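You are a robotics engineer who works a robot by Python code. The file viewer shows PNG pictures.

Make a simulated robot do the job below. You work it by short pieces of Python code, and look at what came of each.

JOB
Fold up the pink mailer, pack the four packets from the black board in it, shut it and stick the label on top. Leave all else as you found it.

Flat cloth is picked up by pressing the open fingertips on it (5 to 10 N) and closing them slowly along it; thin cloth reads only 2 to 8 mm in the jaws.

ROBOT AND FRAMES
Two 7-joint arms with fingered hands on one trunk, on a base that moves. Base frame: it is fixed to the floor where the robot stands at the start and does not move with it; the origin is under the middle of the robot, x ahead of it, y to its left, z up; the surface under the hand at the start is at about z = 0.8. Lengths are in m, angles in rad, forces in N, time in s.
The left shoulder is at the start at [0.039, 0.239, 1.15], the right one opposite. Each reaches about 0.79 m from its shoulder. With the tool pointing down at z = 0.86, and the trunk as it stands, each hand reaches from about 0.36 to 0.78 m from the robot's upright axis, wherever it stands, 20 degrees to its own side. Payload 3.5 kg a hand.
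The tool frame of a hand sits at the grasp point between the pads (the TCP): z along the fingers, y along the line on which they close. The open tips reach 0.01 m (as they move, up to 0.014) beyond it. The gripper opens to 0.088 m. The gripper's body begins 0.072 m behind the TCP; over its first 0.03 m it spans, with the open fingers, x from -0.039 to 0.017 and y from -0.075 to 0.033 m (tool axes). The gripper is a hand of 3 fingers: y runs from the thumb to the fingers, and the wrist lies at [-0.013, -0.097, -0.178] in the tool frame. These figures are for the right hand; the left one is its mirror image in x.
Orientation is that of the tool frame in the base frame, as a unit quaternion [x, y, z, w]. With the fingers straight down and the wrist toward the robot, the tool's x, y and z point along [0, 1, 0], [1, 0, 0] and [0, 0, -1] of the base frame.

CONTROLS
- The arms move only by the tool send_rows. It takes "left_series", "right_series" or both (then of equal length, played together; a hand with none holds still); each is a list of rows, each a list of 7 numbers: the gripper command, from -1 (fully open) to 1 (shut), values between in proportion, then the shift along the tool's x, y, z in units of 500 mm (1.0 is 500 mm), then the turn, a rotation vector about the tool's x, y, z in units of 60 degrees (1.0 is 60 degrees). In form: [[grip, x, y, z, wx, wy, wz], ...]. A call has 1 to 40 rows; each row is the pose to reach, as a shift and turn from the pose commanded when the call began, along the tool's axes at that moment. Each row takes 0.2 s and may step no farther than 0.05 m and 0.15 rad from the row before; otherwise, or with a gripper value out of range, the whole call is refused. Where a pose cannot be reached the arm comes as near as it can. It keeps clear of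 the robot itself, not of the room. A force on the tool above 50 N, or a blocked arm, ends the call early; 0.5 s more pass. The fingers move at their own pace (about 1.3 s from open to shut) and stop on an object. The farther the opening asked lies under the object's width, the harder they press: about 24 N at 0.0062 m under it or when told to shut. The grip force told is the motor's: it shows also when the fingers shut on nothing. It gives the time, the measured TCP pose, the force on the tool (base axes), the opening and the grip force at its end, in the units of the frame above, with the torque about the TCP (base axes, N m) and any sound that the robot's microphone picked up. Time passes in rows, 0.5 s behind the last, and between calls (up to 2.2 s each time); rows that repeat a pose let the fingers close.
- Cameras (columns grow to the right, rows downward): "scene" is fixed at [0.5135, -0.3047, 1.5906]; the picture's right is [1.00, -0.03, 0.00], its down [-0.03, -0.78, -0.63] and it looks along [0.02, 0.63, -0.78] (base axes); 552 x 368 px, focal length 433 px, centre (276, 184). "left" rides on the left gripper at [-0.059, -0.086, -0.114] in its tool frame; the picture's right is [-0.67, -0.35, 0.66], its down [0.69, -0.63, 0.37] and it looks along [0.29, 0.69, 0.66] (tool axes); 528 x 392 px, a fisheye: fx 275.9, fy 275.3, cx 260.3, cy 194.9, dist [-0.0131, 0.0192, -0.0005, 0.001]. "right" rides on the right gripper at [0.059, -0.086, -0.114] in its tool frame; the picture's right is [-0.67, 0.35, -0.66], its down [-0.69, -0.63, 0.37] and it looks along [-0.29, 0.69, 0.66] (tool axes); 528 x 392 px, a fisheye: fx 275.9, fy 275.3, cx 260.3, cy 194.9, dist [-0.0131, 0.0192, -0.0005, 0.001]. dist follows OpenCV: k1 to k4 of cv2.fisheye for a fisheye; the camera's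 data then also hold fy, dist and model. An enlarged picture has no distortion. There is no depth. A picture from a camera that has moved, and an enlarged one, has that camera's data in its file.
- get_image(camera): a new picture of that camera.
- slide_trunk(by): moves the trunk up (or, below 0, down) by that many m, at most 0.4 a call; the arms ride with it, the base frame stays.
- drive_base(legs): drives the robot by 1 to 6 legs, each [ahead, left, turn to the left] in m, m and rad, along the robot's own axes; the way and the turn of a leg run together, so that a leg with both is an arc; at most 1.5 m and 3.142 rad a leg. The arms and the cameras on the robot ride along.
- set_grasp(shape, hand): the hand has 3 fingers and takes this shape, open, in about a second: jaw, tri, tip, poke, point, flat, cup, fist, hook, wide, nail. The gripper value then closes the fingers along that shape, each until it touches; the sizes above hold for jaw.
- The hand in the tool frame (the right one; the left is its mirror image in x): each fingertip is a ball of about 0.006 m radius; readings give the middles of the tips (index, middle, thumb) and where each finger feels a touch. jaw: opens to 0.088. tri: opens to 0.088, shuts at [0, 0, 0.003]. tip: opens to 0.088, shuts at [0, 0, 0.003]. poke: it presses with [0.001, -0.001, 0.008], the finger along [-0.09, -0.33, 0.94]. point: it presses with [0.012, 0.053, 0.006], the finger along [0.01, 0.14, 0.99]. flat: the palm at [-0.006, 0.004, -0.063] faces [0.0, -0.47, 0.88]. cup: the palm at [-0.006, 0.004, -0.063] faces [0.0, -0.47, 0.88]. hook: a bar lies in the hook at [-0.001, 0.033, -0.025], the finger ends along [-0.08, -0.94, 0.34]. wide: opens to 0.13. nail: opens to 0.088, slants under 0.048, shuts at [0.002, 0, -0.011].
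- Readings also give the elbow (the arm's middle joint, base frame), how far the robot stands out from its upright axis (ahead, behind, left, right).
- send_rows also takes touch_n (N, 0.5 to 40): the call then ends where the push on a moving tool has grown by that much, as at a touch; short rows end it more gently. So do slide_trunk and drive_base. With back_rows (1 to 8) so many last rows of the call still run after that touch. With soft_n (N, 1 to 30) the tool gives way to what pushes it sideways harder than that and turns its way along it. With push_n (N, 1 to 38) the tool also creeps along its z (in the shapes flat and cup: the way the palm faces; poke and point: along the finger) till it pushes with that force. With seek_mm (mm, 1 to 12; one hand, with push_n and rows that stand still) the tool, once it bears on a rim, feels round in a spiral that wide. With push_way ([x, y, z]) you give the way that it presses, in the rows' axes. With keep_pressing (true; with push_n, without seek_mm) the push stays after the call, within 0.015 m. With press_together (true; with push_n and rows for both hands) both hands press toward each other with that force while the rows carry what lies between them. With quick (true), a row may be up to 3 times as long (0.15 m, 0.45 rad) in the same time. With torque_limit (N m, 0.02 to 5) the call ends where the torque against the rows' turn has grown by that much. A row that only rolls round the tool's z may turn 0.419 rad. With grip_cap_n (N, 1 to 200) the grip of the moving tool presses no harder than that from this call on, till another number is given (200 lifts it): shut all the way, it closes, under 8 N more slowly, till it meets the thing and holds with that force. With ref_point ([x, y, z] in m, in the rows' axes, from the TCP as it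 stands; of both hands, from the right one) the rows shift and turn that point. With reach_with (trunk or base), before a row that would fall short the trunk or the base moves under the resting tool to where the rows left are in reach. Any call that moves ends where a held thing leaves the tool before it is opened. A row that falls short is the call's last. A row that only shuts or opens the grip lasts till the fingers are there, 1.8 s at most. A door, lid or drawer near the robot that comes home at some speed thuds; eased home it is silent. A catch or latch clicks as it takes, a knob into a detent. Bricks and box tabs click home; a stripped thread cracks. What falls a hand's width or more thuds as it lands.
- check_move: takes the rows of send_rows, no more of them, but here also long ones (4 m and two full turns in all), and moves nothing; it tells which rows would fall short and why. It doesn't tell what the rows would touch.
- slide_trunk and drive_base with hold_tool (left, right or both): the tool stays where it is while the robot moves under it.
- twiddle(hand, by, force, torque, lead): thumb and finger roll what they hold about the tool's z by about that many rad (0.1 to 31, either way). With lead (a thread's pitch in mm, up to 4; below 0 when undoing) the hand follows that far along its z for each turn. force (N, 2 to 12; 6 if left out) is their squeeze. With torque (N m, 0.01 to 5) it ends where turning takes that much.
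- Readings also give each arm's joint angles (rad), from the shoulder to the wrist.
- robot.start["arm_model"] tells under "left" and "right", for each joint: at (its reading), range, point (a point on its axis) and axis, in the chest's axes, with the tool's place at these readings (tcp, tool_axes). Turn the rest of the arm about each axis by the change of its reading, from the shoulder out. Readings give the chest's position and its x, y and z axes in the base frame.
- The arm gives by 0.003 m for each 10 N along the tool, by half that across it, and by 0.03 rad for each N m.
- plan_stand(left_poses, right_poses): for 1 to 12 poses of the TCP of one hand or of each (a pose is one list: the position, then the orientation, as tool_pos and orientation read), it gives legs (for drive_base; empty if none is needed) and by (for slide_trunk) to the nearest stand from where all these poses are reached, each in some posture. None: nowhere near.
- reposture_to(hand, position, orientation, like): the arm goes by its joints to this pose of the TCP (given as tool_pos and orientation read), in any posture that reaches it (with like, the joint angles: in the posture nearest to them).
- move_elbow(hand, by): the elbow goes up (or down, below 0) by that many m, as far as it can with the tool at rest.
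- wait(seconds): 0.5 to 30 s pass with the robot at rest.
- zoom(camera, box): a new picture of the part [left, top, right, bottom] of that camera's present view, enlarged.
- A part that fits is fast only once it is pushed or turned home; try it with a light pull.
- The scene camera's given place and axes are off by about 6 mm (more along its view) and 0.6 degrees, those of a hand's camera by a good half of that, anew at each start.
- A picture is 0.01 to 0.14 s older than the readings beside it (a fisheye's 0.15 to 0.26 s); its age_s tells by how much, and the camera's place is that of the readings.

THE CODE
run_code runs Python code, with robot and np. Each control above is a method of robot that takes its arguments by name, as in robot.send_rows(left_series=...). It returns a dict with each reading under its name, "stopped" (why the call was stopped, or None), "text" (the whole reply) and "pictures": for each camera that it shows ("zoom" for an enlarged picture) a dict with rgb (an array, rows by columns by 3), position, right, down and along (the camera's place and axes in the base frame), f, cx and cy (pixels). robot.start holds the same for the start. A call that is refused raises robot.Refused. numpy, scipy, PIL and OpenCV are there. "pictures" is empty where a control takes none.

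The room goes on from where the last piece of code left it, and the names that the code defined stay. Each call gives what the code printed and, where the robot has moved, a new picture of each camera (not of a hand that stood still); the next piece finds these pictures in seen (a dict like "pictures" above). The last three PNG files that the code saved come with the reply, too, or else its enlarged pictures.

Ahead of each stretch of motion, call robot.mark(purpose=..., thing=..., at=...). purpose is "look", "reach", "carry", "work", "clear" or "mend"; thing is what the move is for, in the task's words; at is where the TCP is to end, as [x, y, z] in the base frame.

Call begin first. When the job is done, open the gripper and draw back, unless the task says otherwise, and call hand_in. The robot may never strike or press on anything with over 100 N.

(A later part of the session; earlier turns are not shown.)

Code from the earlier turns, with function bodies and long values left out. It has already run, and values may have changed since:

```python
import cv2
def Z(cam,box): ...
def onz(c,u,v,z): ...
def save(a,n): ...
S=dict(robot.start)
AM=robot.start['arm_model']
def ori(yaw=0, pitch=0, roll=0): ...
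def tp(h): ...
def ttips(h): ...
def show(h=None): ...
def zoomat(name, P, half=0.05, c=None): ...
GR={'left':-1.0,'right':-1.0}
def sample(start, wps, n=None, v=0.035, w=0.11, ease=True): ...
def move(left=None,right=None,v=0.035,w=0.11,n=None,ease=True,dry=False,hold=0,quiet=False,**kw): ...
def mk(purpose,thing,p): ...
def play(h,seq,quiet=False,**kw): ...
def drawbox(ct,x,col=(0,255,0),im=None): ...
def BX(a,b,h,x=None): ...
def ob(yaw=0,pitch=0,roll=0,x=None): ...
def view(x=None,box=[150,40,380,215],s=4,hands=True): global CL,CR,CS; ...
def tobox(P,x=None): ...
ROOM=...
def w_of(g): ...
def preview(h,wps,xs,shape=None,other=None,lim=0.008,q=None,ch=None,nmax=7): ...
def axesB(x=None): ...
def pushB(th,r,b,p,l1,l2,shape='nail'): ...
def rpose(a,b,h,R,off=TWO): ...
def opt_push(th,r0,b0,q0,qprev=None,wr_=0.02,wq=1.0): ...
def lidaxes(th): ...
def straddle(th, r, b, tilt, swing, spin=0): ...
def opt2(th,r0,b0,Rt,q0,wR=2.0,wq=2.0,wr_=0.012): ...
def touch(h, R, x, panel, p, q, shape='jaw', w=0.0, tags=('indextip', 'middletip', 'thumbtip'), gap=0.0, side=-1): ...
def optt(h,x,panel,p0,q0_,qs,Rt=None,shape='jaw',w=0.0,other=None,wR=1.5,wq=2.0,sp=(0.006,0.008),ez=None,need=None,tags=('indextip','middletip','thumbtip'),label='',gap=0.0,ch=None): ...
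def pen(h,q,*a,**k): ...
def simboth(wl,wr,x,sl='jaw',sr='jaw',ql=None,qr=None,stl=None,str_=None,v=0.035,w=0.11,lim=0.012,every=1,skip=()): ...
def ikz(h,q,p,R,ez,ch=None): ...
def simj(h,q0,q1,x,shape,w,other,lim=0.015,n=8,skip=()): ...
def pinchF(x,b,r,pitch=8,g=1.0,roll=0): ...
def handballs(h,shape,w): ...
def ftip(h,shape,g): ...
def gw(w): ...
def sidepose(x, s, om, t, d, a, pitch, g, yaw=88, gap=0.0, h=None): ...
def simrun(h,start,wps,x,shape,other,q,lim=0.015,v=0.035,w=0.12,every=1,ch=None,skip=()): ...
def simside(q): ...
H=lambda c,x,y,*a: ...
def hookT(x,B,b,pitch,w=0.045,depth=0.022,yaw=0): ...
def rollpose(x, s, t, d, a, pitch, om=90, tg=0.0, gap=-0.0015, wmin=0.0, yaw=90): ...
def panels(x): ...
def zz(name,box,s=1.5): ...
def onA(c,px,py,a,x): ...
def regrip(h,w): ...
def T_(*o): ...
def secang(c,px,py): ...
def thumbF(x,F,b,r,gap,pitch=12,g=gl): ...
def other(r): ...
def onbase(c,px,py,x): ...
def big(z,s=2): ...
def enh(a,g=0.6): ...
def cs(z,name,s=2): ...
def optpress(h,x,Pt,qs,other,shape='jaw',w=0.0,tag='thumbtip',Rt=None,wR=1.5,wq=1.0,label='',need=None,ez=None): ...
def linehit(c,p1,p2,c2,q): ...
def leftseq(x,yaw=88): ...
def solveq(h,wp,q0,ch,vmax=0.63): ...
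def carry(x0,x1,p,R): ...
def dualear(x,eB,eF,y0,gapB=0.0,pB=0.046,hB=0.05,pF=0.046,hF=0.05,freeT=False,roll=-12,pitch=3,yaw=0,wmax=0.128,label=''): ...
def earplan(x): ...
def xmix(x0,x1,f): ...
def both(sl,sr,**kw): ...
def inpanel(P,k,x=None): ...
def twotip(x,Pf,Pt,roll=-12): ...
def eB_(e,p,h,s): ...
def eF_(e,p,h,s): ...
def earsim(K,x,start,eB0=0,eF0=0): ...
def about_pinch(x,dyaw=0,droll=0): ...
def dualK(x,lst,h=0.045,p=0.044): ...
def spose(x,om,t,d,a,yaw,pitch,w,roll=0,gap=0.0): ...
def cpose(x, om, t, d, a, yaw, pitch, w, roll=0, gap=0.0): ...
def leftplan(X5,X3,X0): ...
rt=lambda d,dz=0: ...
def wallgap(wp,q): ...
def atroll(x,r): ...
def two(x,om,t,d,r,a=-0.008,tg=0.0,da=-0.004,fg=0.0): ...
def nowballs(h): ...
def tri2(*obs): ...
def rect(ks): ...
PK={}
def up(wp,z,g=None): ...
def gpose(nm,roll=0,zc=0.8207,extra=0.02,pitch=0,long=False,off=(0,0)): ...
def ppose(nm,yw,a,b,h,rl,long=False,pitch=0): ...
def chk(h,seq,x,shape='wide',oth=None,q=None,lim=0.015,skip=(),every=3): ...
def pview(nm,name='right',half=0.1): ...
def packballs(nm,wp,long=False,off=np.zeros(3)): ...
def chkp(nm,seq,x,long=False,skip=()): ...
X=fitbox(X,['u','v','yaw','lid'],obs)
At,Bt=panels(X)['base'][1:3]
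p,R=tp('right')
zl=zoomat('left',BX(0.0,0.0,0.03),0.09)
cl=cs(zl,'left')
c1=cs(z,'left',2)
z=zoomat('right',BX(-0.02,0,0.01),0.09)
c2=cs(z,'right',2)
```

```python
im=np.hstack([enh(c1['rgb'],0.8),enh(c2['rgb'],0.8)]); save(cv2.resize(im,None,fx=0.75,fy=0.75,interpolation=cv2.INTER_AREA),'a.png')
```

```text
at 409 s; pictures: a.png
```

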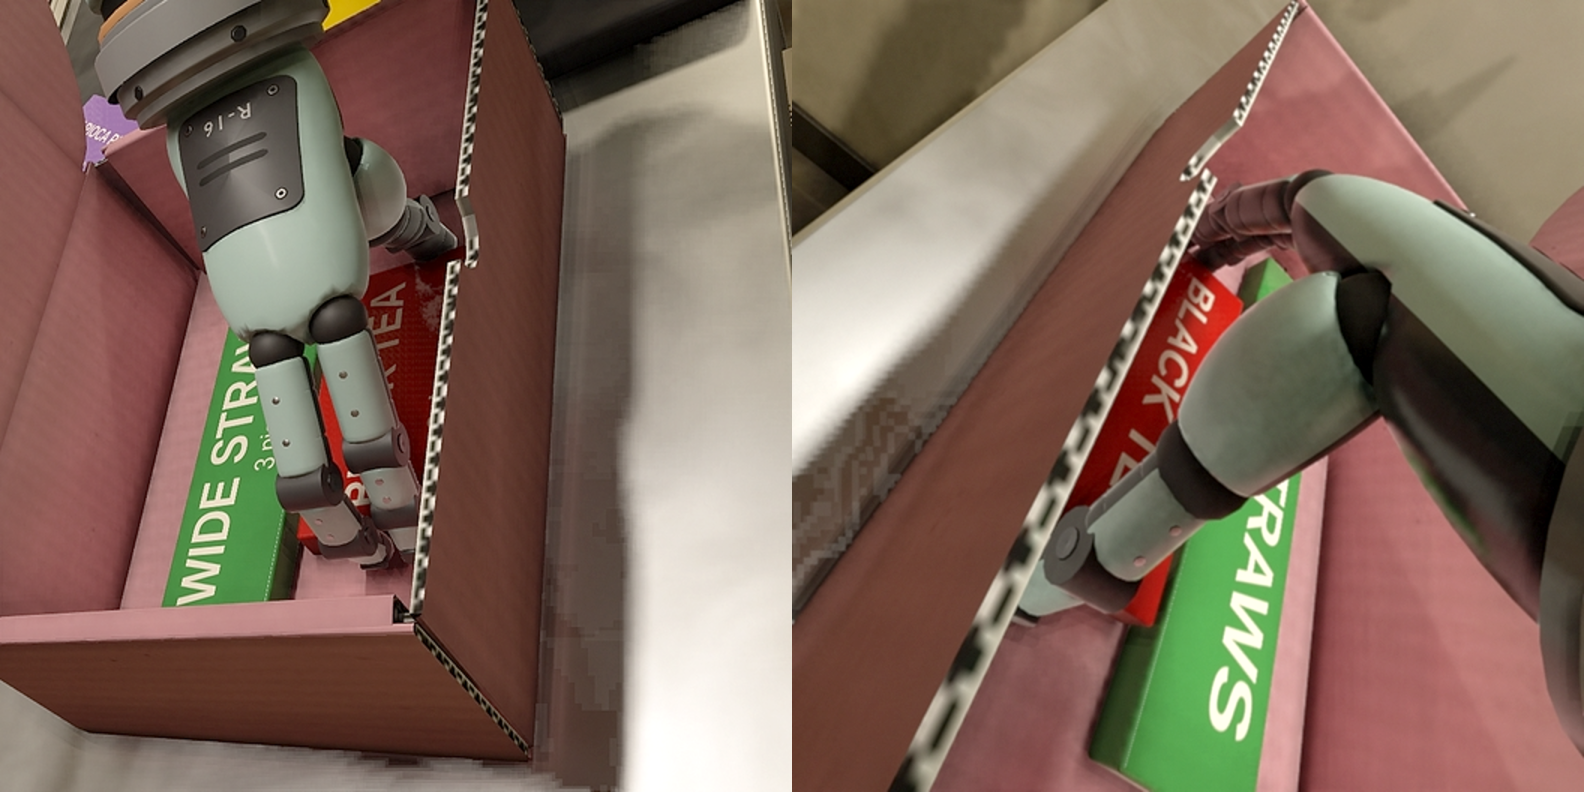

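```python
p,R=tp('right'); ea=BX(1,0,0)-BX(0,0,0)
n1=(p+ea*0.002+[0,0,0.0015],R,1.0); n2=(p+ea*0.012+[0,0,0.001],R,1.0); n3=(p+ea*0.012+[0,0,0.0003],R,1.0)
gp=gpose('pur',roll=0,extra=0.022); print(gp[0],gp[2])
st=(n3[0],R,gw(0.12))
wps=[up(st,0.90),(np.array([0.475,0.20,0.935]),ob(80,0,2),gw(0.11)),(np.array([0.50,0.06,0.935]),ori(55,0,0),gw(0.09)),(np.array([0.56,-0.005,0.915]),ori(45),gp[2]),up(gp,0.885)]
seq=sample(st,wps,v=0.04,w=0.12); print(len(seq))
q=chk('right',seq,X,oth=nowballs('left'),lim=0.02)
q=chk('right',sample(seq[-1],[gp],v=0.025),X,q=q,lim=0.02,skip=('pur','board'))
```

```text
[0.6336 0.0305 0.8227] -0.21702543655763762
13
0 0.0 [ 0.7  0.5 -0.8  1.6  1.4 -1.2  0. ] [ 0.39 -0.13  1.01] []
3 0.0 [ 0.8  0.7 -0.8  1.9  1.4 -1.4  0.5] [ 0.42 -0.17  1.04] []
6 0.0 [ 0.6  1.  -0.6  2.2  1.3 -1.4  0.7] [ 0.38 -0.27  1.06] []
8 0.0 [ 0.4  1.1 -0.5  2.2  1.3 -1.3  0.7] [ 0.35 -0.31  1.08] [(8, 'middle', 'dR'), (12, 'middletip', 'dR'), (18, 'index', 'dR')]
9 0.0 [ 0.4  1.1 -0.4  2.1  1.3 -1.2  0.7] [ 0.34 -0.32  1.08] [(17, 'thumbtip', 'disp')]
10 0.0 [ 0.4  1.1 -0.5  1.9  1.3 -1.2  0.6] [ 0.35 -0.3   1.07] [(14, 'thumbtip', 'disp')]
12 0.0 [ 0.6  0.9 -0.5  1.7  1.2 -1.2  0.5] [ 0.38 -0.26  1.06] []
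0 0.0 [ 0.5  0.9 -0.5  1.7  1.2 -1.2  0.5] [ 0.38 -0.26  1.05] []
3 0.0 [ 0.5  0.8 -0.6  1.6  1.1 -1.   0.4] [ 0.37 -0.24  1.03] [(15, 'indextip', 'table'), (15, 'middletip', 'table'), (15, 'thumbtip', 'table')]
at 409 s; pictures: none, as the robot has not moved
```

```python
wps=[up(st,0.90),(np.array([0.475,0.19,0.935]),ob(80,0,2),gw(0.105)),(np.array([0.485,0.05,0.94]),ori(58,0,0),gw(0.085)),(np.array([0.545,-0.02,0.935]),ori(46),gp[2]),(np.array([0.615,0.0,0.915]),gp[1],gp[2]),up(gp,0.885)]
seq=sample(st,wps,v=0.04,w=0.12); print(len(seq))
q=chk('right',seq,X,oth=nowballs('left'),lim=0.022)
```

```text
14
0 0.0 [ 0.7  0.5 -0.8  1.6  1.4 -1.2  0. ] [ 0.39 -0.13  1.01] []
3 0.0 [ 0.8  0.7 -0.8  1.9  1.4 -1.4  0.5] [ 0.41 -0.17  1.04] []
6 0.0 [ 0.5  1.  -0.6  2.2  1.3 -1.4  0.7] [ 0.37 -0.28  1.07] []
9 0.0 [ 0.3  1.2 -0.4  2.2  1.3 -1.2  0.7] [ 0.33 -0.34  1.1 ] []
12 0.0 [ 0.5  1.  -0.5  1.8  1.3 -1.2  0.6] [ 0.37 -0.27  1.06] []
13 0.0 [ 0.6  0.9 -0.5  1.7  1.2 -1.2  0.5] [ 0.38 -0.26  1.06] []
at 409 s; pictures: none, as the robot has not moved
```

```python
mk('carry','red tea packet',n3[0])
r=play('right',[n1,n2,n3,(n3[0],R,gw(0.12))],grip_cap_n=10)
mk('reach','purple packet',seq[-1][0])
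r=play('right',seq)
c,img=pview('pur'); save(img,'a.png')
z=zoomat('left',BX(0,0,0.01),0.11); c1=cs(z,'left',2); save(drawbox(c1,X),'b.png')
```

```text
right p [0.4783 0.2409 0.8098] y [0.034 0.999 0.006] z [-0.054  0.007 -0.999] F [-0.3  0.7 -0.2] w 0.12 gf 0.0 elb [ 0.385 -0.124  0.999] q [ 0.7   0.46 -0.83  1.52  1.34 -1.18 -0.03]
t 410.4 stopped None chest z 1.2132
   touch None []
right p [0.6322 0.0288 0.8868] y [0.737 0.676 0.002] z [ 0.005 -0.003 -1.   ] F [-0.3 -0.2  1.2] w 0.0793 gf 0.1 elb [ 0.375 -0.263  1.061] q [ 0.55  0.93 -0.53  1.72  1.22 -1.19  0.56]
t 414.3 stopped None chest z 1.2144
   touch None []
at 414 s; pictures: scene, right, a.png, b.png
```

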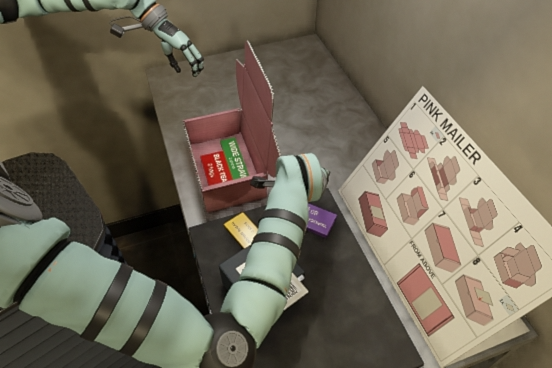

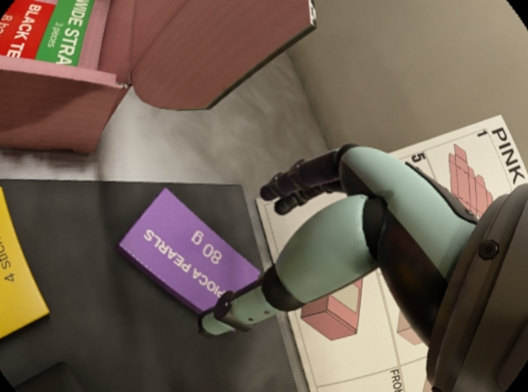

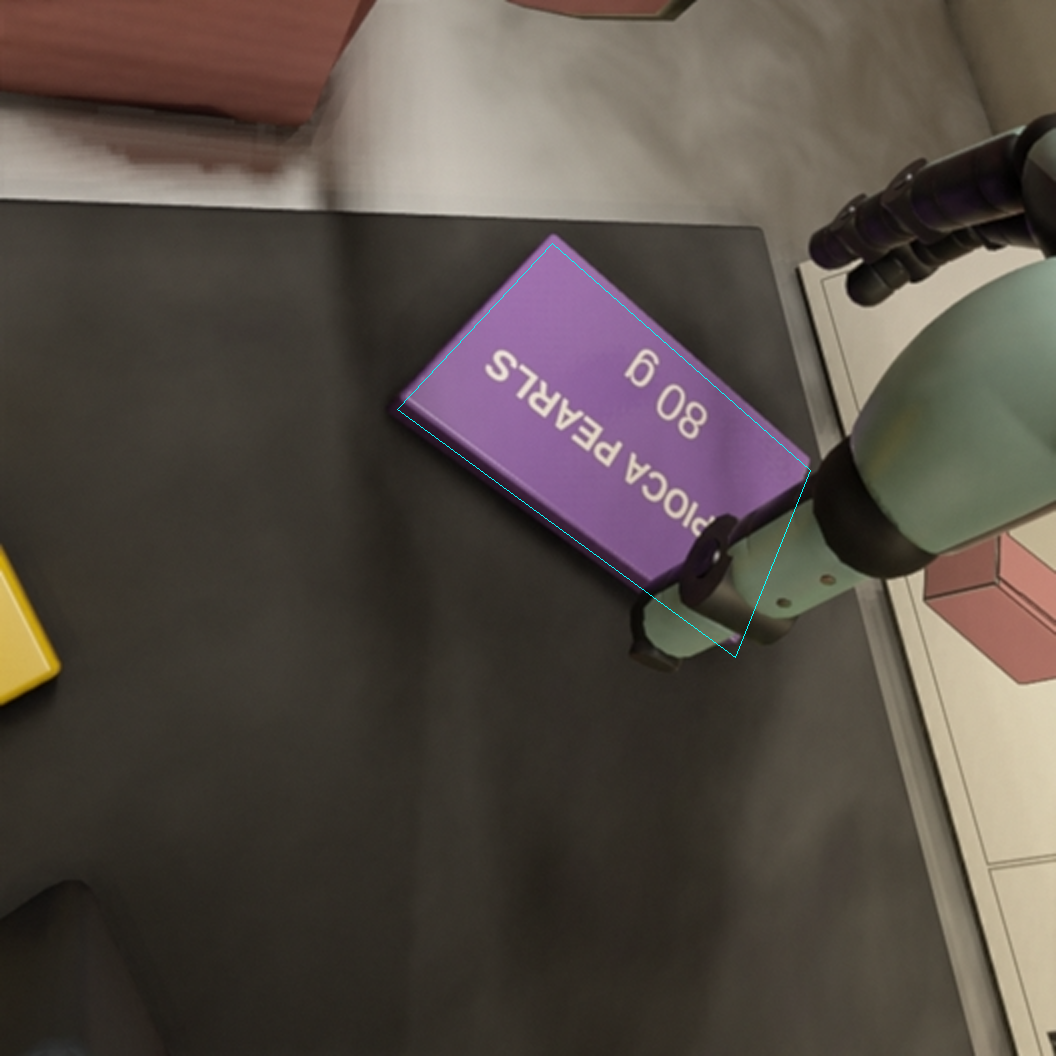

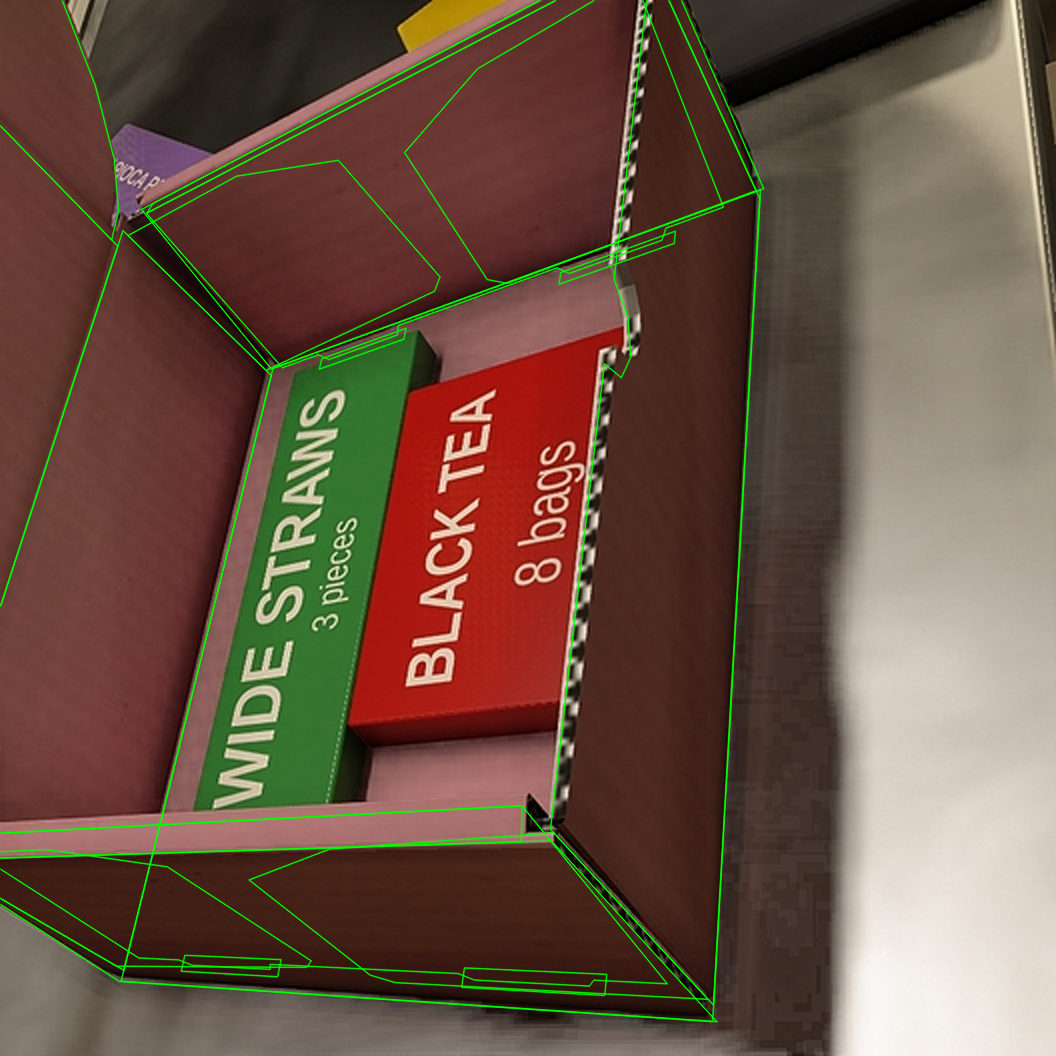

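```python
for zz in (0.819,0.823):
    print(zz,[np.round(tobox(onz(c1,*q_,zz)),3) for q_ in [(412,392),(348,725),(415,332),(295,372),(330,800),(196,808)]])
print('floor',[np.round(tobox(onz(c1,*q_,0.8032)),3) for q_ in [(372,746),(437,358),(368,760)]])
C=np.array([onz(c,*q_,0.828) for q_ in [(554,235),(400,398),(811,460),(738,640)]]); print(np.round(C,4),C.mean(0))
PK['pur']['c']=PK['pur']['c']+0.002*np.array([np.cos(np.radians(42.8)),np.sin(np.radians(42.8))])
gp=gpose('pur',roll=0,extra=0.022)
pp=ppose('pur',0,-0.008,0.038,0.0255,0); print(pp[0],tobox(pp[0]))
g1=(gp[0],gp[1],gw(0.057))
gg=gw(0.057)
wps=[up(g1,0.87),(np.array([0.615,-0.005,0.92]),gp[1],gg),(np.array([0.545,-0.025,0.94]),ori(35),gg),(np.array([0.49,0.03,0.94]),ori(15),gg),(np.array([0.485,0.15,0.935]),ob(0),gg),(np.r_[pp[0][:2],0.925],pp[1],gg),(np.r_[pp[0][:2],0.85],pp[1],gg)]
seq=sample(g1,wps,v=0.035,w=0.12); print(len(seq))
q=chk('right',seq,X,oth=nowballs('left'),lim=0.02,skip=('pur','board')); chkp('pur',seq,X)
q=chk('right',[pp],X,q=q,oth=nowballs('left'),lim=0.03)
```

```text
0.819 [array([ 0.006, -0.063,  0.016]), array([0.007, 0.047, 0.016]), array([ 0.009, -0.087,  0.016]), array([ 0.048, -0.089,  0.016]), array([0.008, 0.069, 0.016]), array([0.046, 0.068, 0.016])]
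0.823 [array([ 0.004, -0.059,  0.02 ]), array([0.004, 0.05 , 0.02 ]), array([ 0.007, -0.083,  0.02 ]), array([ 0.045, -0.084,  0.02 ]), array([0.005, 0.071, 0.02 ]), array([0.043, 0.071, 0.02 ])]
floor [array([0.009, 0.044, 0.   ]), array([ 0.01 , -0.091,  0.   ]), array([0.009, 0.049, 0.   ])]
[[ 0.6205  0.0891  0.828 ]
 [ 0.5787  0.0504  0.828 ]
 [ 0.6917  0.0133  0.828 ]
 [ 0.6504 -0.0249  0.828 ]] [0.6353 0.032  0.828 ]
[0.498  0.2808 0.8307] [-0.0075  0.0393  0.0275]
19
0 0.0 [ 0.5  0.8 -0.6  1.6  1.1 -1.1  0.5] [ 0.37 -0.25  1.04] []
3 0.0 [ 0.5  1.1 -0.5  1.9  1.3 -1.2  0.6] [ 0.36 -0.3   1.08] []
6 0.0 [ 0.3  1.1 -0.4  2.3  1.1 -1.5  1.2] [ 0.34 -0.33  1.09] []
9 0.0 [ 0.5  0.8 -0.7  2.3  1.1 -2.2  2. ] [ 0.37 -0.24  1.03] []
12 0.0 [ 0.7  0.4 -0.8  2.   1.3 -2.7  2.5] [ 0.39 -0.11  1.  ] []
15 0.0 [ 1.   0.2 -0.9  1.6  1.1 -2.4  2.4] [ 0.4  -0.02  1.03] []
18 0.0 [ 1.   0.2 -1.1  1.5  0.9 -2.1  2.3] [ 0.4  -0.02  1.03] [(20, 'thumb', 'F')]
  pack 17 [(12, 'iL')]
  pack 18 [(12, 'iL')]
0 0.0 [ 0.9  0.2 -1.1  1.4  0.9 -2.   2.3] [ 0.39 -0.01  1.03] [(17, 'thumb', 'F'), (17, 'thumbtip', 'F'), (19, 'indextip', 'base')]
at 414 s; pictures: none, as the robot has not moved
```

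```python
pp=ppose('pur',90,0.002,0.0,0.0245,0); print(pp[0],tobox(pp[0]))
wps=[up(g1,0.87),(np.array([0.615,-0.008,0.92]),gp[1],gg),(np.array([0.545,-0.035,0.94]),ori(48),gg),(np.array([0.487,0.02,0.94]),ori(62),gg),(np.array([0.487,0.15,0.935]),ob(84),gg),(np.r_[pp[0][:2],0.92],pp[1],gg),(np.r_[pp[0][:2],0.84],pp[1],gg)]
seq=sample(g1,wps,v=0.035,w=0.12); print(len(seq))
q=chk('right',seq,X,oth=nowballs('left'),lim=0.02,skip=('pur','board')); chkp('pur',seq,X)
q=chk('right',[pp],X,q=q,oth=nowballs('left'),lim=0.03)
```

```text
[0.5048 0.2418 0.8297] [0.0007 0.0005 0.0265]
18
0 0.0 [ 0.5  0.8 -0.6  1.6  1.1 -1.1  0.5] [ 0.37 -0.25  1.04] []
3 0.0 [ 0.5  1.1 -0.4  1.9  1.3 -1.2  0.6] [ 0.36 -0.3   1.08] []
6 0.0 [ 0.3  1.2 -0.4  2.2  1.4 -1.2  0.5] [ 0.33 -0.35  1.11] []
9 0.0 [ 0.5  1.  -0.6  2.2  1.4 -1.3  0.5] [ 0.37 -0.29  1.08] []
12 0.0 [ 0.8  0.8 -0.7  1.9  1.5 -1.4  0.3] [ 0.41 -0.2   1.06] []
15 0.0 [ 0.8  0.5 -0.8  1.6  1.4 -1.3  0.1] [ 0.42 -0.13  1.04] []
17 0.0 [ 0.8  0.5 -0.8  1.5  1.4 -1.2 -0. ] [ 0.4  -0.12  1.02] []
0 0.0 [ 0.8  0.5 -0.8  1.5  1.3 -1.2 -0. ] [ 0.4  -0.12  1.01] [(18, 'indextip', 'base'), (18, 'middletip', 'base'), (19, 'thumbtip', 'base')]
at 414 s; pictures: none, as the robot has not moved
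```

```python
mk('reach','purple packet',gp[0])
s1=sample(tp('right')+(GR['right'],),[up(gp,0.86),gp],v=0.028)
r=play('right',s1+[(gp[0],gp[1],1.0)],grip_cap_n=11)
print(S['right_touch'])
```

```text
right p [0.6348 0.0319 0.821 ] y [0.737 0.676 0.002] z [ 0.005 -0.003 -1.   ] F [-0.5  0.8  0.9] w 0.0556 gf 11.2 elb [ 0.364 -0.244  1.033] q [ 0.51  0.82 -0.57  1.57  1.1  -1.04  0.43]
t 416.8 stopped None chest z 1.2144
   touch [[0.005, 0.0268, 0.0029], [-0.0075, 0.0311, 0.0082], [-0.0009, -0.0294, 0.002]] []
[[0.005, 0.0268, 0.0029], [-0.0075, 0.0311, 0.0082], [-0.0009, -0.0294, 0.002]]
at 417 s; pictures: scene, right
```

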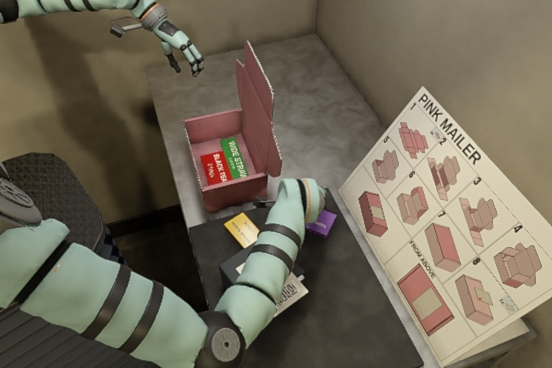

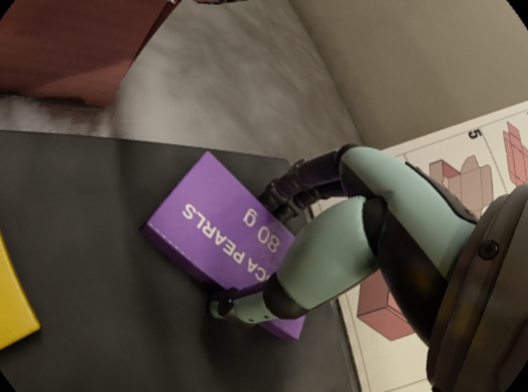

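```python
mk('carry','purple packet',pp[0])
seq=[(a,b,1.0) for a,b,_ in sample(tp('right')+(1.0,),wps,v=0.035,w=0.12)]
r=play('right',seq,grip_cap_n=11); print(S['right_touch'])
z=zoomat('left',BX(0,0,0.02),0.11); c1=cs(z,'left',2); save(drawbox(c1,X),'b.png')
```

```text
right p [0.5065 0.2418 0.8439] y [0.035 0.999 0.006] z [-0.011  0.006 -1.   ] F [-0.5 -1.1 -0.6] w 0.0531 gf 10.5 elb [ 0.403 -0.123  1.021] q [ 0.77  0.49 -0.82  1.53  1.38 -1.21 -0.01]
t 421.6 stopped None chest z 1.2146
   touch [[0.0052, 0.0279, 0.0029], [-0.0089, 0.0283, 0.0027], [0.0011, -0.0295, 0.002]] []
[[0.0052, 0.0279, 0.0029], [-0.0089, 0.0283, 0.0027], [0.0011, -0.0295, 0.002]]
at 422 s; pictures: scene, right, b.png
```

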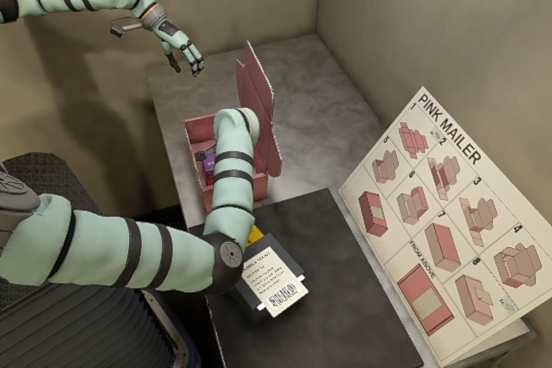

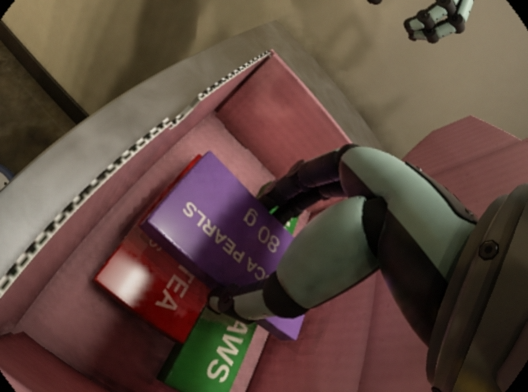

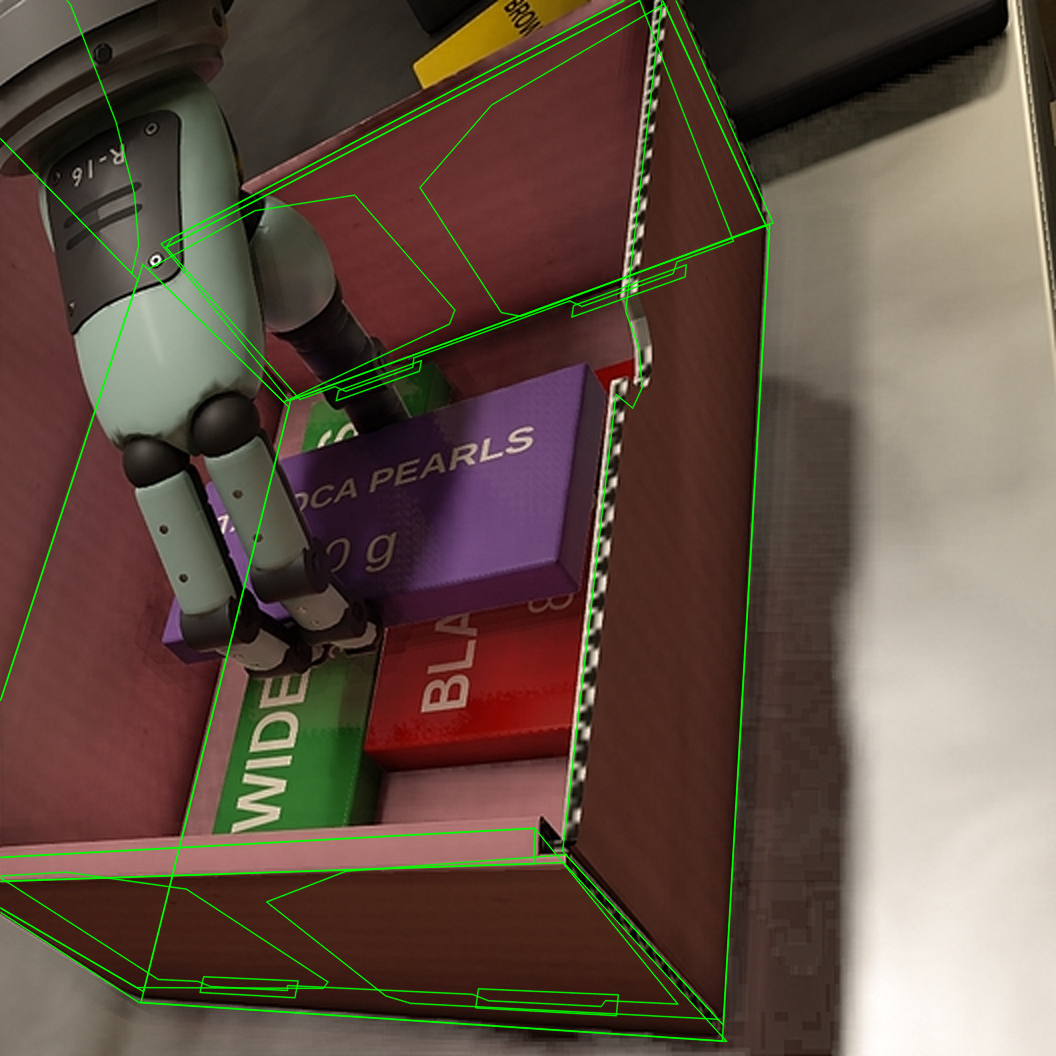

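```python
p,R=tp('right')
r=play('right',[(p-[0,0,d],R,1.0) for d in (0.006,0.011,0.015,0.018)],touch_n=1.5,grip_cap_n=11)
gy=gpose('yel',roll=0,extra=0.022); print(gy[0])
p,R=tp('right'); st=(p+[0,0,0.0005],R,gw(0.072))
wps=[up(st,0.905),(np.array([0.492,0.19,0.93]),ob(72),gy[2]),(np.array([0.485,0.09,0.925]),ori(35),gy[2]),up(gy,0.89)]
seq=sample(st,wps,v=0.04,w=0.13); print(len(seq))
q=chk('right',seq,X,oth=nowballs('left'),lim=0.022)
q=chk('right',sample(seq[-1],[gy],v=0.025),X,q=q,lim=0.02,skip=('yel','board','table'))
```

```text
right p [0.5057 0.2422 0.8262] y [0.035 0.999 0.004] z [-0.011  0.004 -1.   ] F [0.1 0.3 0.1] w 0.0531 gf 11.1 elb [ 0.394 -0.118  1.013] q [ 0.75  0.48 -0.83  1.49  1.36 -1.18 -0.05]
t 423.3 stopped stopped in row 4 (right hand): the force on the tool changed by as much as was asked; the commanded pose now lies on the row's line, as far along as the tool got chest z 1.2146
   touch [[0.0051, 0.0282, 0.0022], [-0.0094, 0.0281, 0.0022], [0.0005, -0.03, 0.0032]] []
[0.4919 0.0436 0.8229]
13
0 0.0 [ 0.8  0.5 -0.8  1.5  1.4 -1.2 -0. ] [ 0.4  -0.12  1.02] []
3 0.0 [ 0.8  0.6 -0.8  1.8  1.4 -1.4  0.4] [ 0.42 -0.16  1.05] []
6 0.0 [ 0.7  0.8 -0.7  2.1  1.2 -1.5  0.9] [ 0.4  -0.21  1.04] []
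9 0.0 [ 0.5  0.9 -0.7  2.3  1.  -1.7  1.4] [ 0.37 -0.25  1.04] []
12 0.0 [ 0.4  0.9 -0.7  2.3  0.9 -1.8  1.6] [ 0.34 -0.28  1.03] []
0 0.0 [ 0.4  0.9 -0.7  2.3  0.8 -1.7  1.6] [ 0.33 -0.28  1.02] []
3 0.0 [ 0.3  0.8 -0.7  2.1  0.6 -1.5  1.5] [ 0.32 -0.27  1.01] []
at 423 s; pictures: scene, right
```

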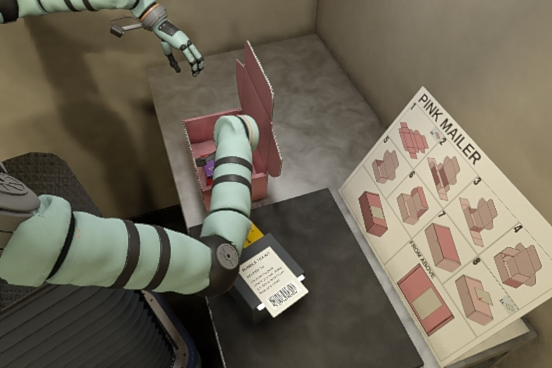

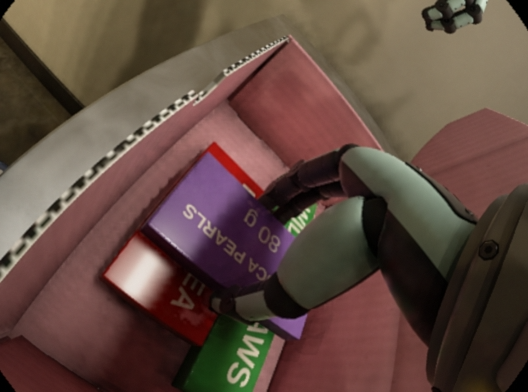

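```python
mk('clear','purple packet',st[0])
r=play('right',[st],quiet=True)
mk('reach','yellow packet',seq[-1][0])
r=play('right',seq)
c,img=pview('yel',half=0.08); save(img,'a.png')
z=zoomat('left',BX(0,0,0.02),0.11); c1=cs(z,'left',2); save(drawbox(c1,X),'b.png')
```

```text
right p [0.4912 0.0429 0.8907] y [0.945 0.326 0.006] z [ 0.007 -0.001 -1.   ] F [-0.1  0.3  0.7] w 0.0717 gf 0.0 elb [ 0.331 -0.278  1.023] q [ 0.35  0.88 -0.64  2.3   0.86 -1.76  1.58]
t 428.1 stopped None chest z 1.2161
   touch None []
at 428 s; pictures: scene, right, a.png, b.png
```

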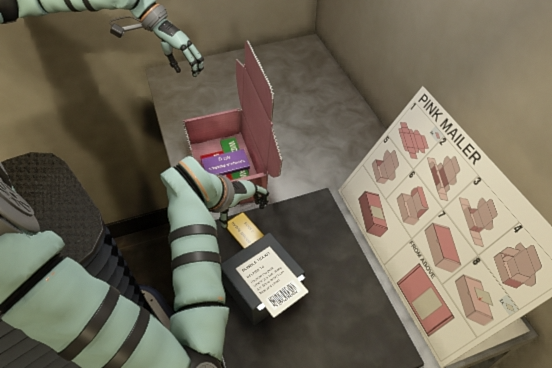

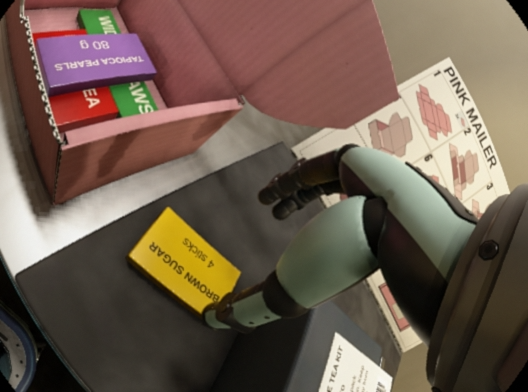

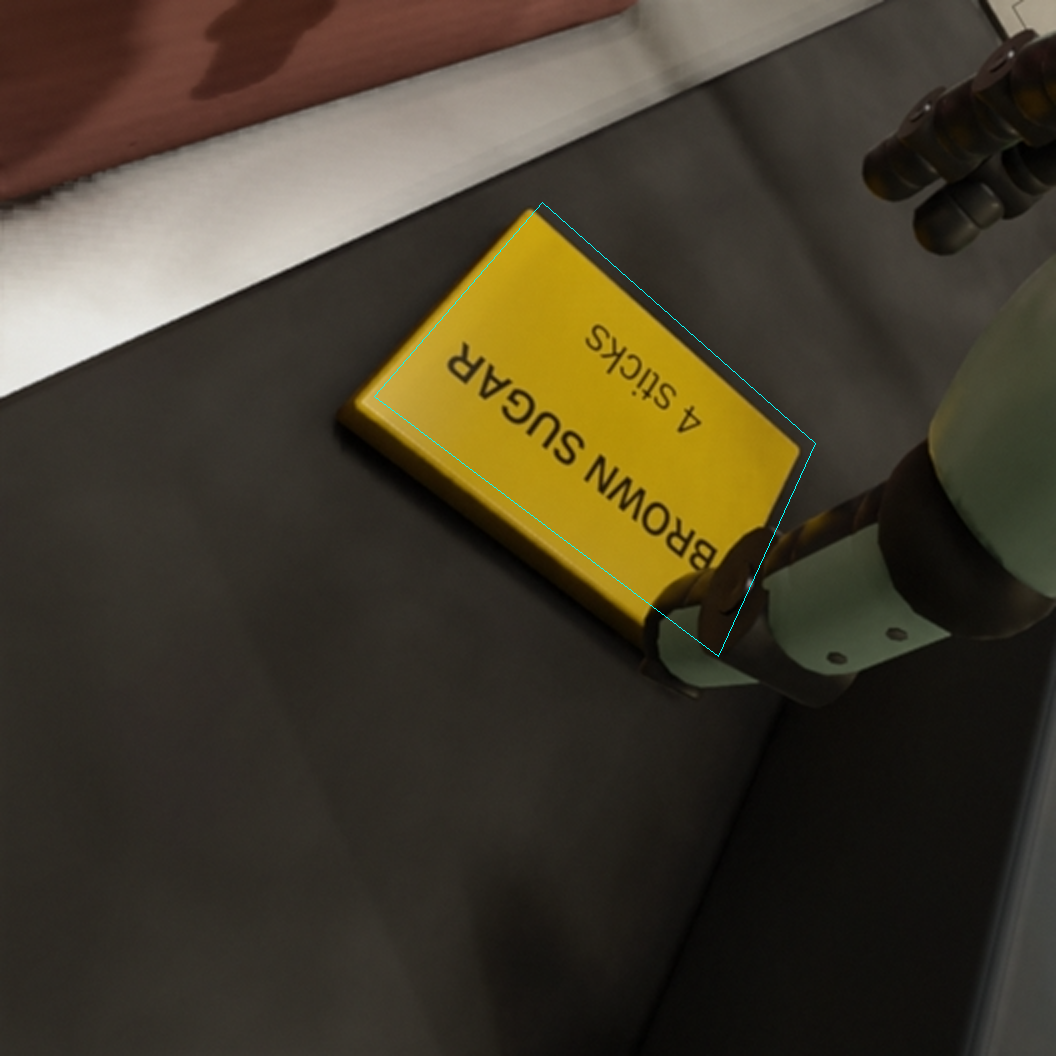

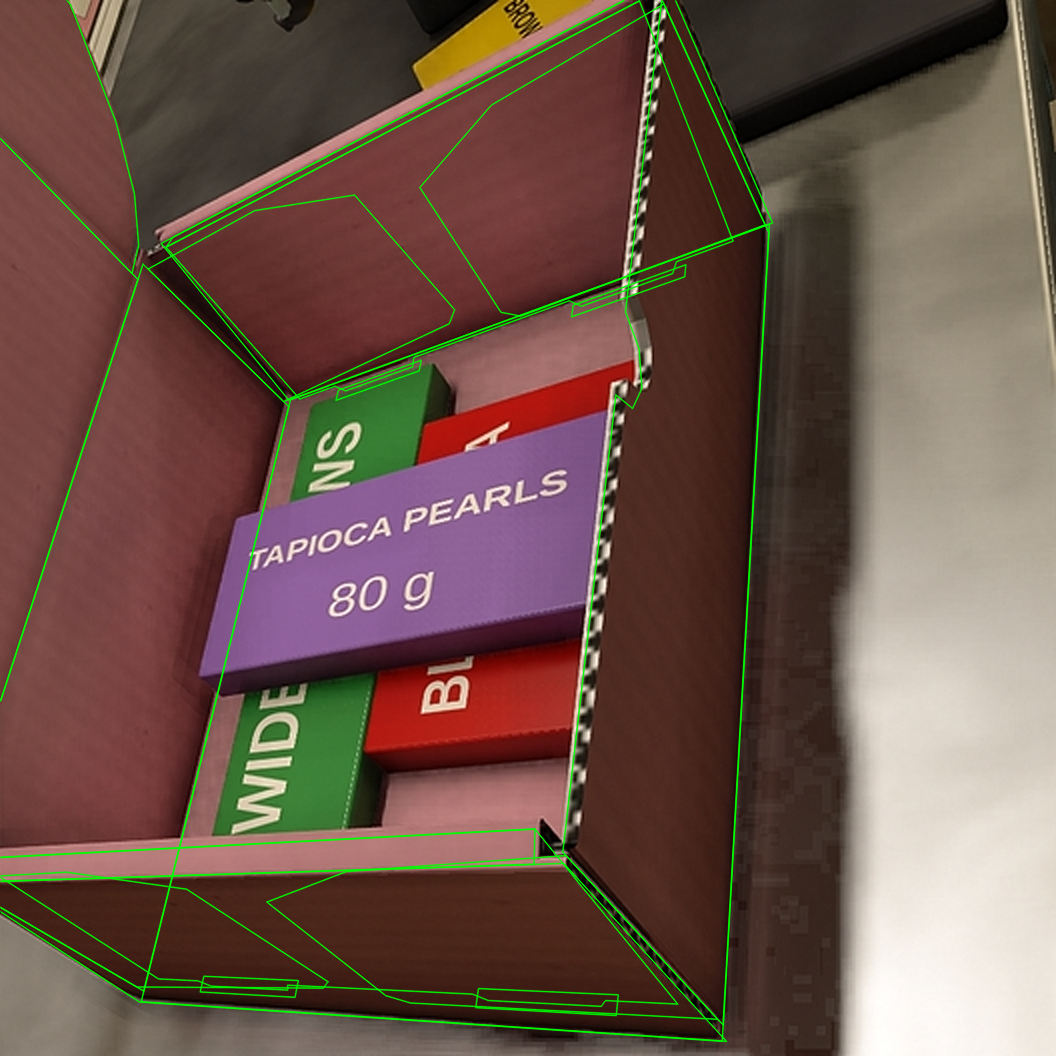

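```python
ROOM.pop('pur')
C=np.array([onz(c,*q_,0.827) for q_ in [(530,209),(355,402),(800,450)]]); cc=(C[1]+C[2])/2; print(np.round(C,4),cc,PK['yel']['c'])
PK['yel']['c']=cc[:2]
gy=gpose('yel',roll=0,extra=0.022,zc=0.8215)
mk('reach','yellow packet',gy[0])
s1=sample(tp('right')+(GR['right'],),[up(gy,0.86),gy],v=0.028)
r=play('right',s1+[(gy[0],gy[1],1.0)],grip_cap_n=10)
gg=gw(0.048)
py=ppose('yel',80,0.003,0.0,0.039,0); print(py[0])
g1=tp('right')+(gg,)
wps=[up(g1,0.88),(np.array([0.487,0.075,0.925]),ori(32),gg),(np.array([0.492,0.18,0.93]),ob(65),gg),(np.r_[py[0][:2],0.905],py[1],gg),(np.r_[py[0][:2],0.852],py[1],gg)]
seq=sample(g1,wps,v=0.035,w=0.13); print(len(seq))
q=chk('right',seq,X,oth=nowballs('left'),lim=0.02,skip=('yel','board')); chkp('yel',seq,X)
```

```text
[[0.4993 0.088  0.827 ]
 [0.4534 0.0729 0.827 ]
 [0.5238 0.0135 0.827 ]] [0.4886 0.0432 0.827 ] [0.4919 0.0422]
right p [0.4879 0.0435 0.8224] y [0.948 0.319 0.   ] z [ 0.  0. -1.] F [ 0.6  0.1 -0.8] w 0.044 gf 10.6 elb [ 0.307 -0.272  1.004] q [ 0.28  0.82 -0.73  2.14  0.63 -1.54  1.51]
t 431.1 stopped None chest z 1.2161
   touch [[0.0055, 0.023, 0.0032], [-0.0099, 0.0228, 0.002], [0.0005, -0.0264, 0.0031]] []
[0.5059 0.2419 0.8444]
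13
0 0.0 [ 0.3  0.8 -0.7  2.2  0.7 -1.6  1.5] [ 0.31 -0.27  1.01] []
3 0.0 [ 0.5  0.9 -0.6  2.3  1.  -1.7  1.4] [ 0.36 -0.26  1.03] []
6 0.0 [ 0.6  0.8 -0.7  2.1  1.1 -1.6  1. ] [ 0.39 -0.22  1.04] []
9 0.0 [ 0.8  0.6 -0.8  1.8  1.3 -1.4  0.6] [ 0.42 -0.15  1.04] []
12 0.0 [ 0.8  0.5 -0.9  1.6  1.2 -1.2  0.3] [ 0.4  -0.13  1.02] []
at 431 s; pictures: scene, right
```

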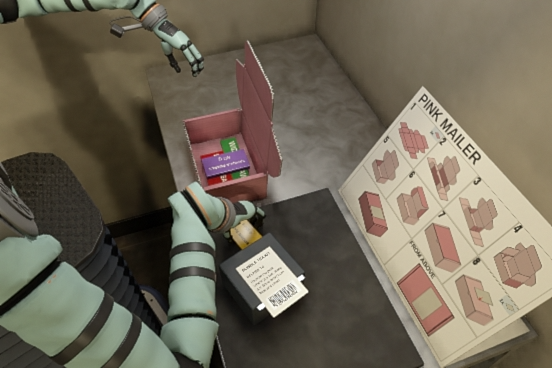

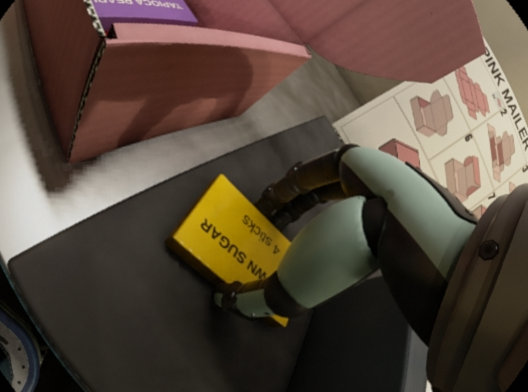

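```python
py=ppose('yel',89,0.003,0.0,0.0365,0)
wps=[up(g1,0.88),(np.array([0.487,0.075,0.925]),ori(34),gg),(np.array([0.492,0.18,0.93]),ob(70),gg),(np.r_[py[0][:2],0.905],py[1],gg),(np.r_[py[0][:2],0.848],py[1],gg)]
seq=[(a,b,1.0) for a,b,_ in sample(g1,wps,v=0.035,w=0.13)]
mk('carry','yellow packet',py[0])
r=play('right',seq,grip_cap_n=10)
p,R=tp('right'); zt=0.8224+(0.8172+0.015-0.812)
print(p[2],zt)
r=play('right',[(np.r_[p[:2],z_],R,1.0) for z_ in np.linspace(p[2],zt-0.004,5)[1:]],touch_n=1.5,grip_cap_n=10)
z=zoomat('left',BX(0,0,0.03),0.11); c1=cs(z,'left',2); save(drawbox(c1,X),'b.png')
```

```text
right p [0.506  0.2439 0.8484] y [0.06  0.998 0.001] z [-0.006  0.001 -1.   ] F [ 1.1  0.4 -0.3] w 0.0439 gf 9.6 elb [ 0.409 -0.123  1.024] q [ 0.79  0.51 -0.85  1.55  1.36 -1.19  0.05]
t 434.4 stopped None chest z 1.2146
   touch [[0.005, 0.023, 0.0034], [-0.0101, 0.0224, 0.0035], [0.0007, -0.0269, 0.0035]] []
0.8484 0.8426
right p [0.504  0.245  0.8398] y [0.06  0.998 0.002] z [-0.004  0.003 -1.   ] F [0.6 0.1 1.9] w 0.0439 gf 10.0 elb [ 0.402 -0.121  1.023] q [ 0.78  0.5  -0.86  1.53  1.35 -1.17  0.03]
t 436.0 stopped stopped in row 4 (right hand): the force on the tool changed by as much as was asked; the commanded pose now lies on the row's line, as far along as the tool got chest z 1.2146
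   touch [[0.0052, 0.0229, 0.0027], [-0.0096, 0.0232, 0.0032], [-0.0001, -0.0267, 0.0022]] []
at 436 s; pictures: scene, right, b.png
```

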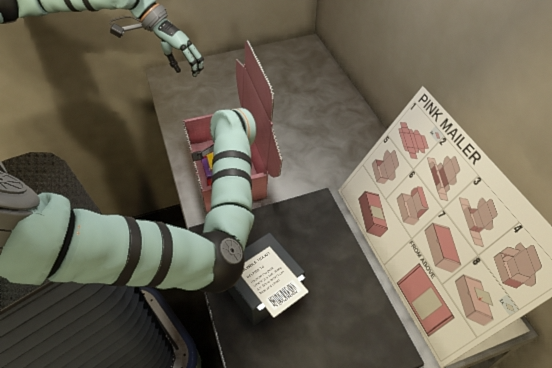

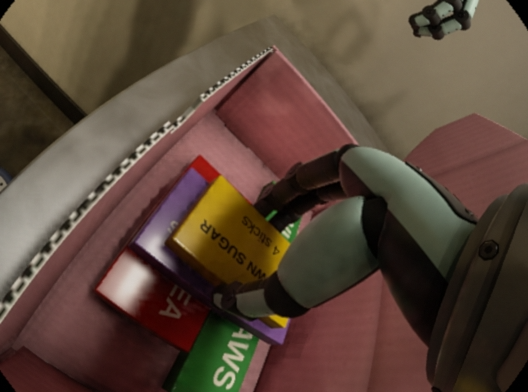

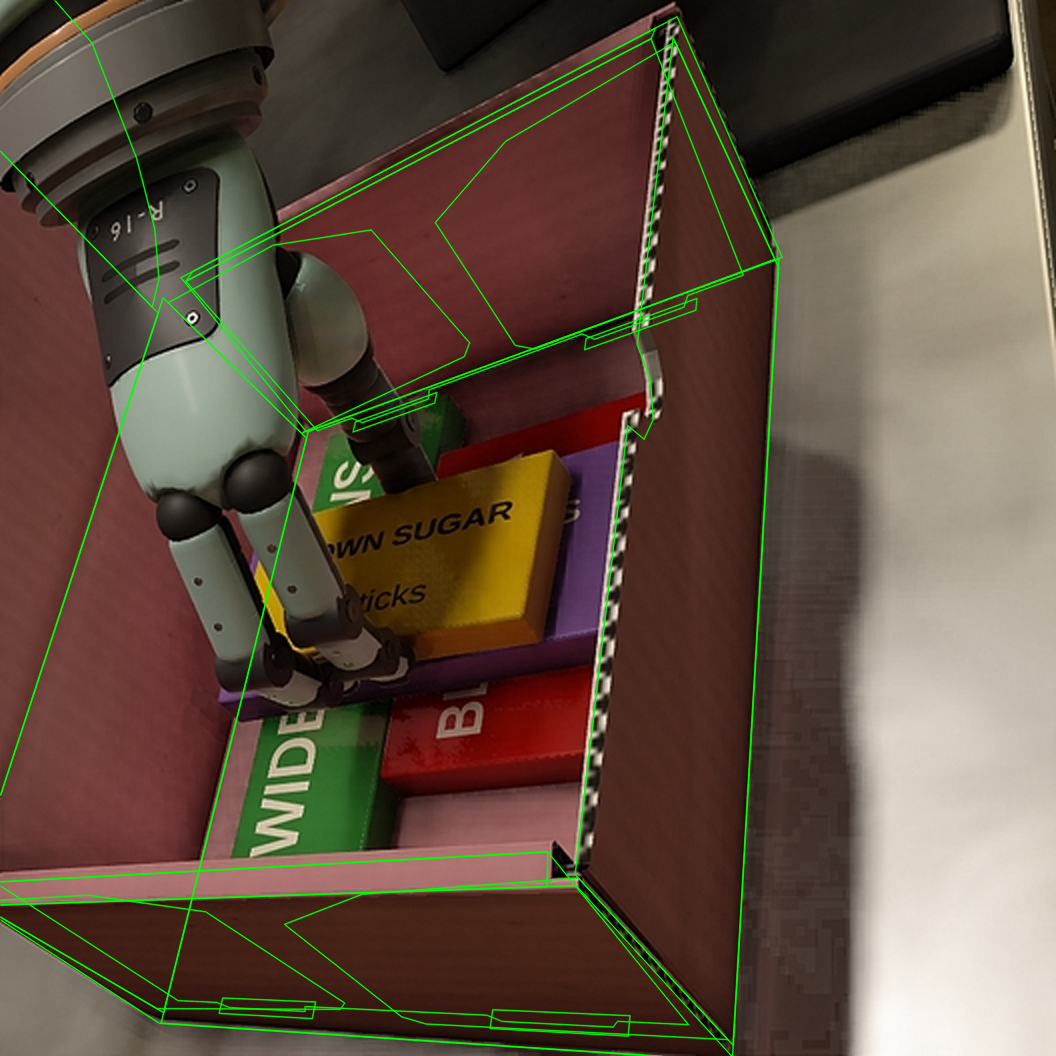

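```python
ROOM.pop('yel')
z=Z('scene',[350,170,552,345]); save(big(z,2),'a.png')
print(AM['left']['range'],AM['right']['range'])
```

```text
[[-1.15192, 2.96706], [-0.40143, 2.56563], [-2.56563, 2.56563], [0.03491, 2.51327], [-2.86234, 2.86234], [-2.86234, 2.86234], [-3.00197, 3.00197]] [[-1.15192, 2.96706], [-0.40143, 2.56563], [-2.56563, 2.56563], [0.03491, 2.51327], [-2.86234, 2.86234], [-2.86234, 2.86234], [-3.00197, 3.00197]]
at 436 s; pictures: a.png
```

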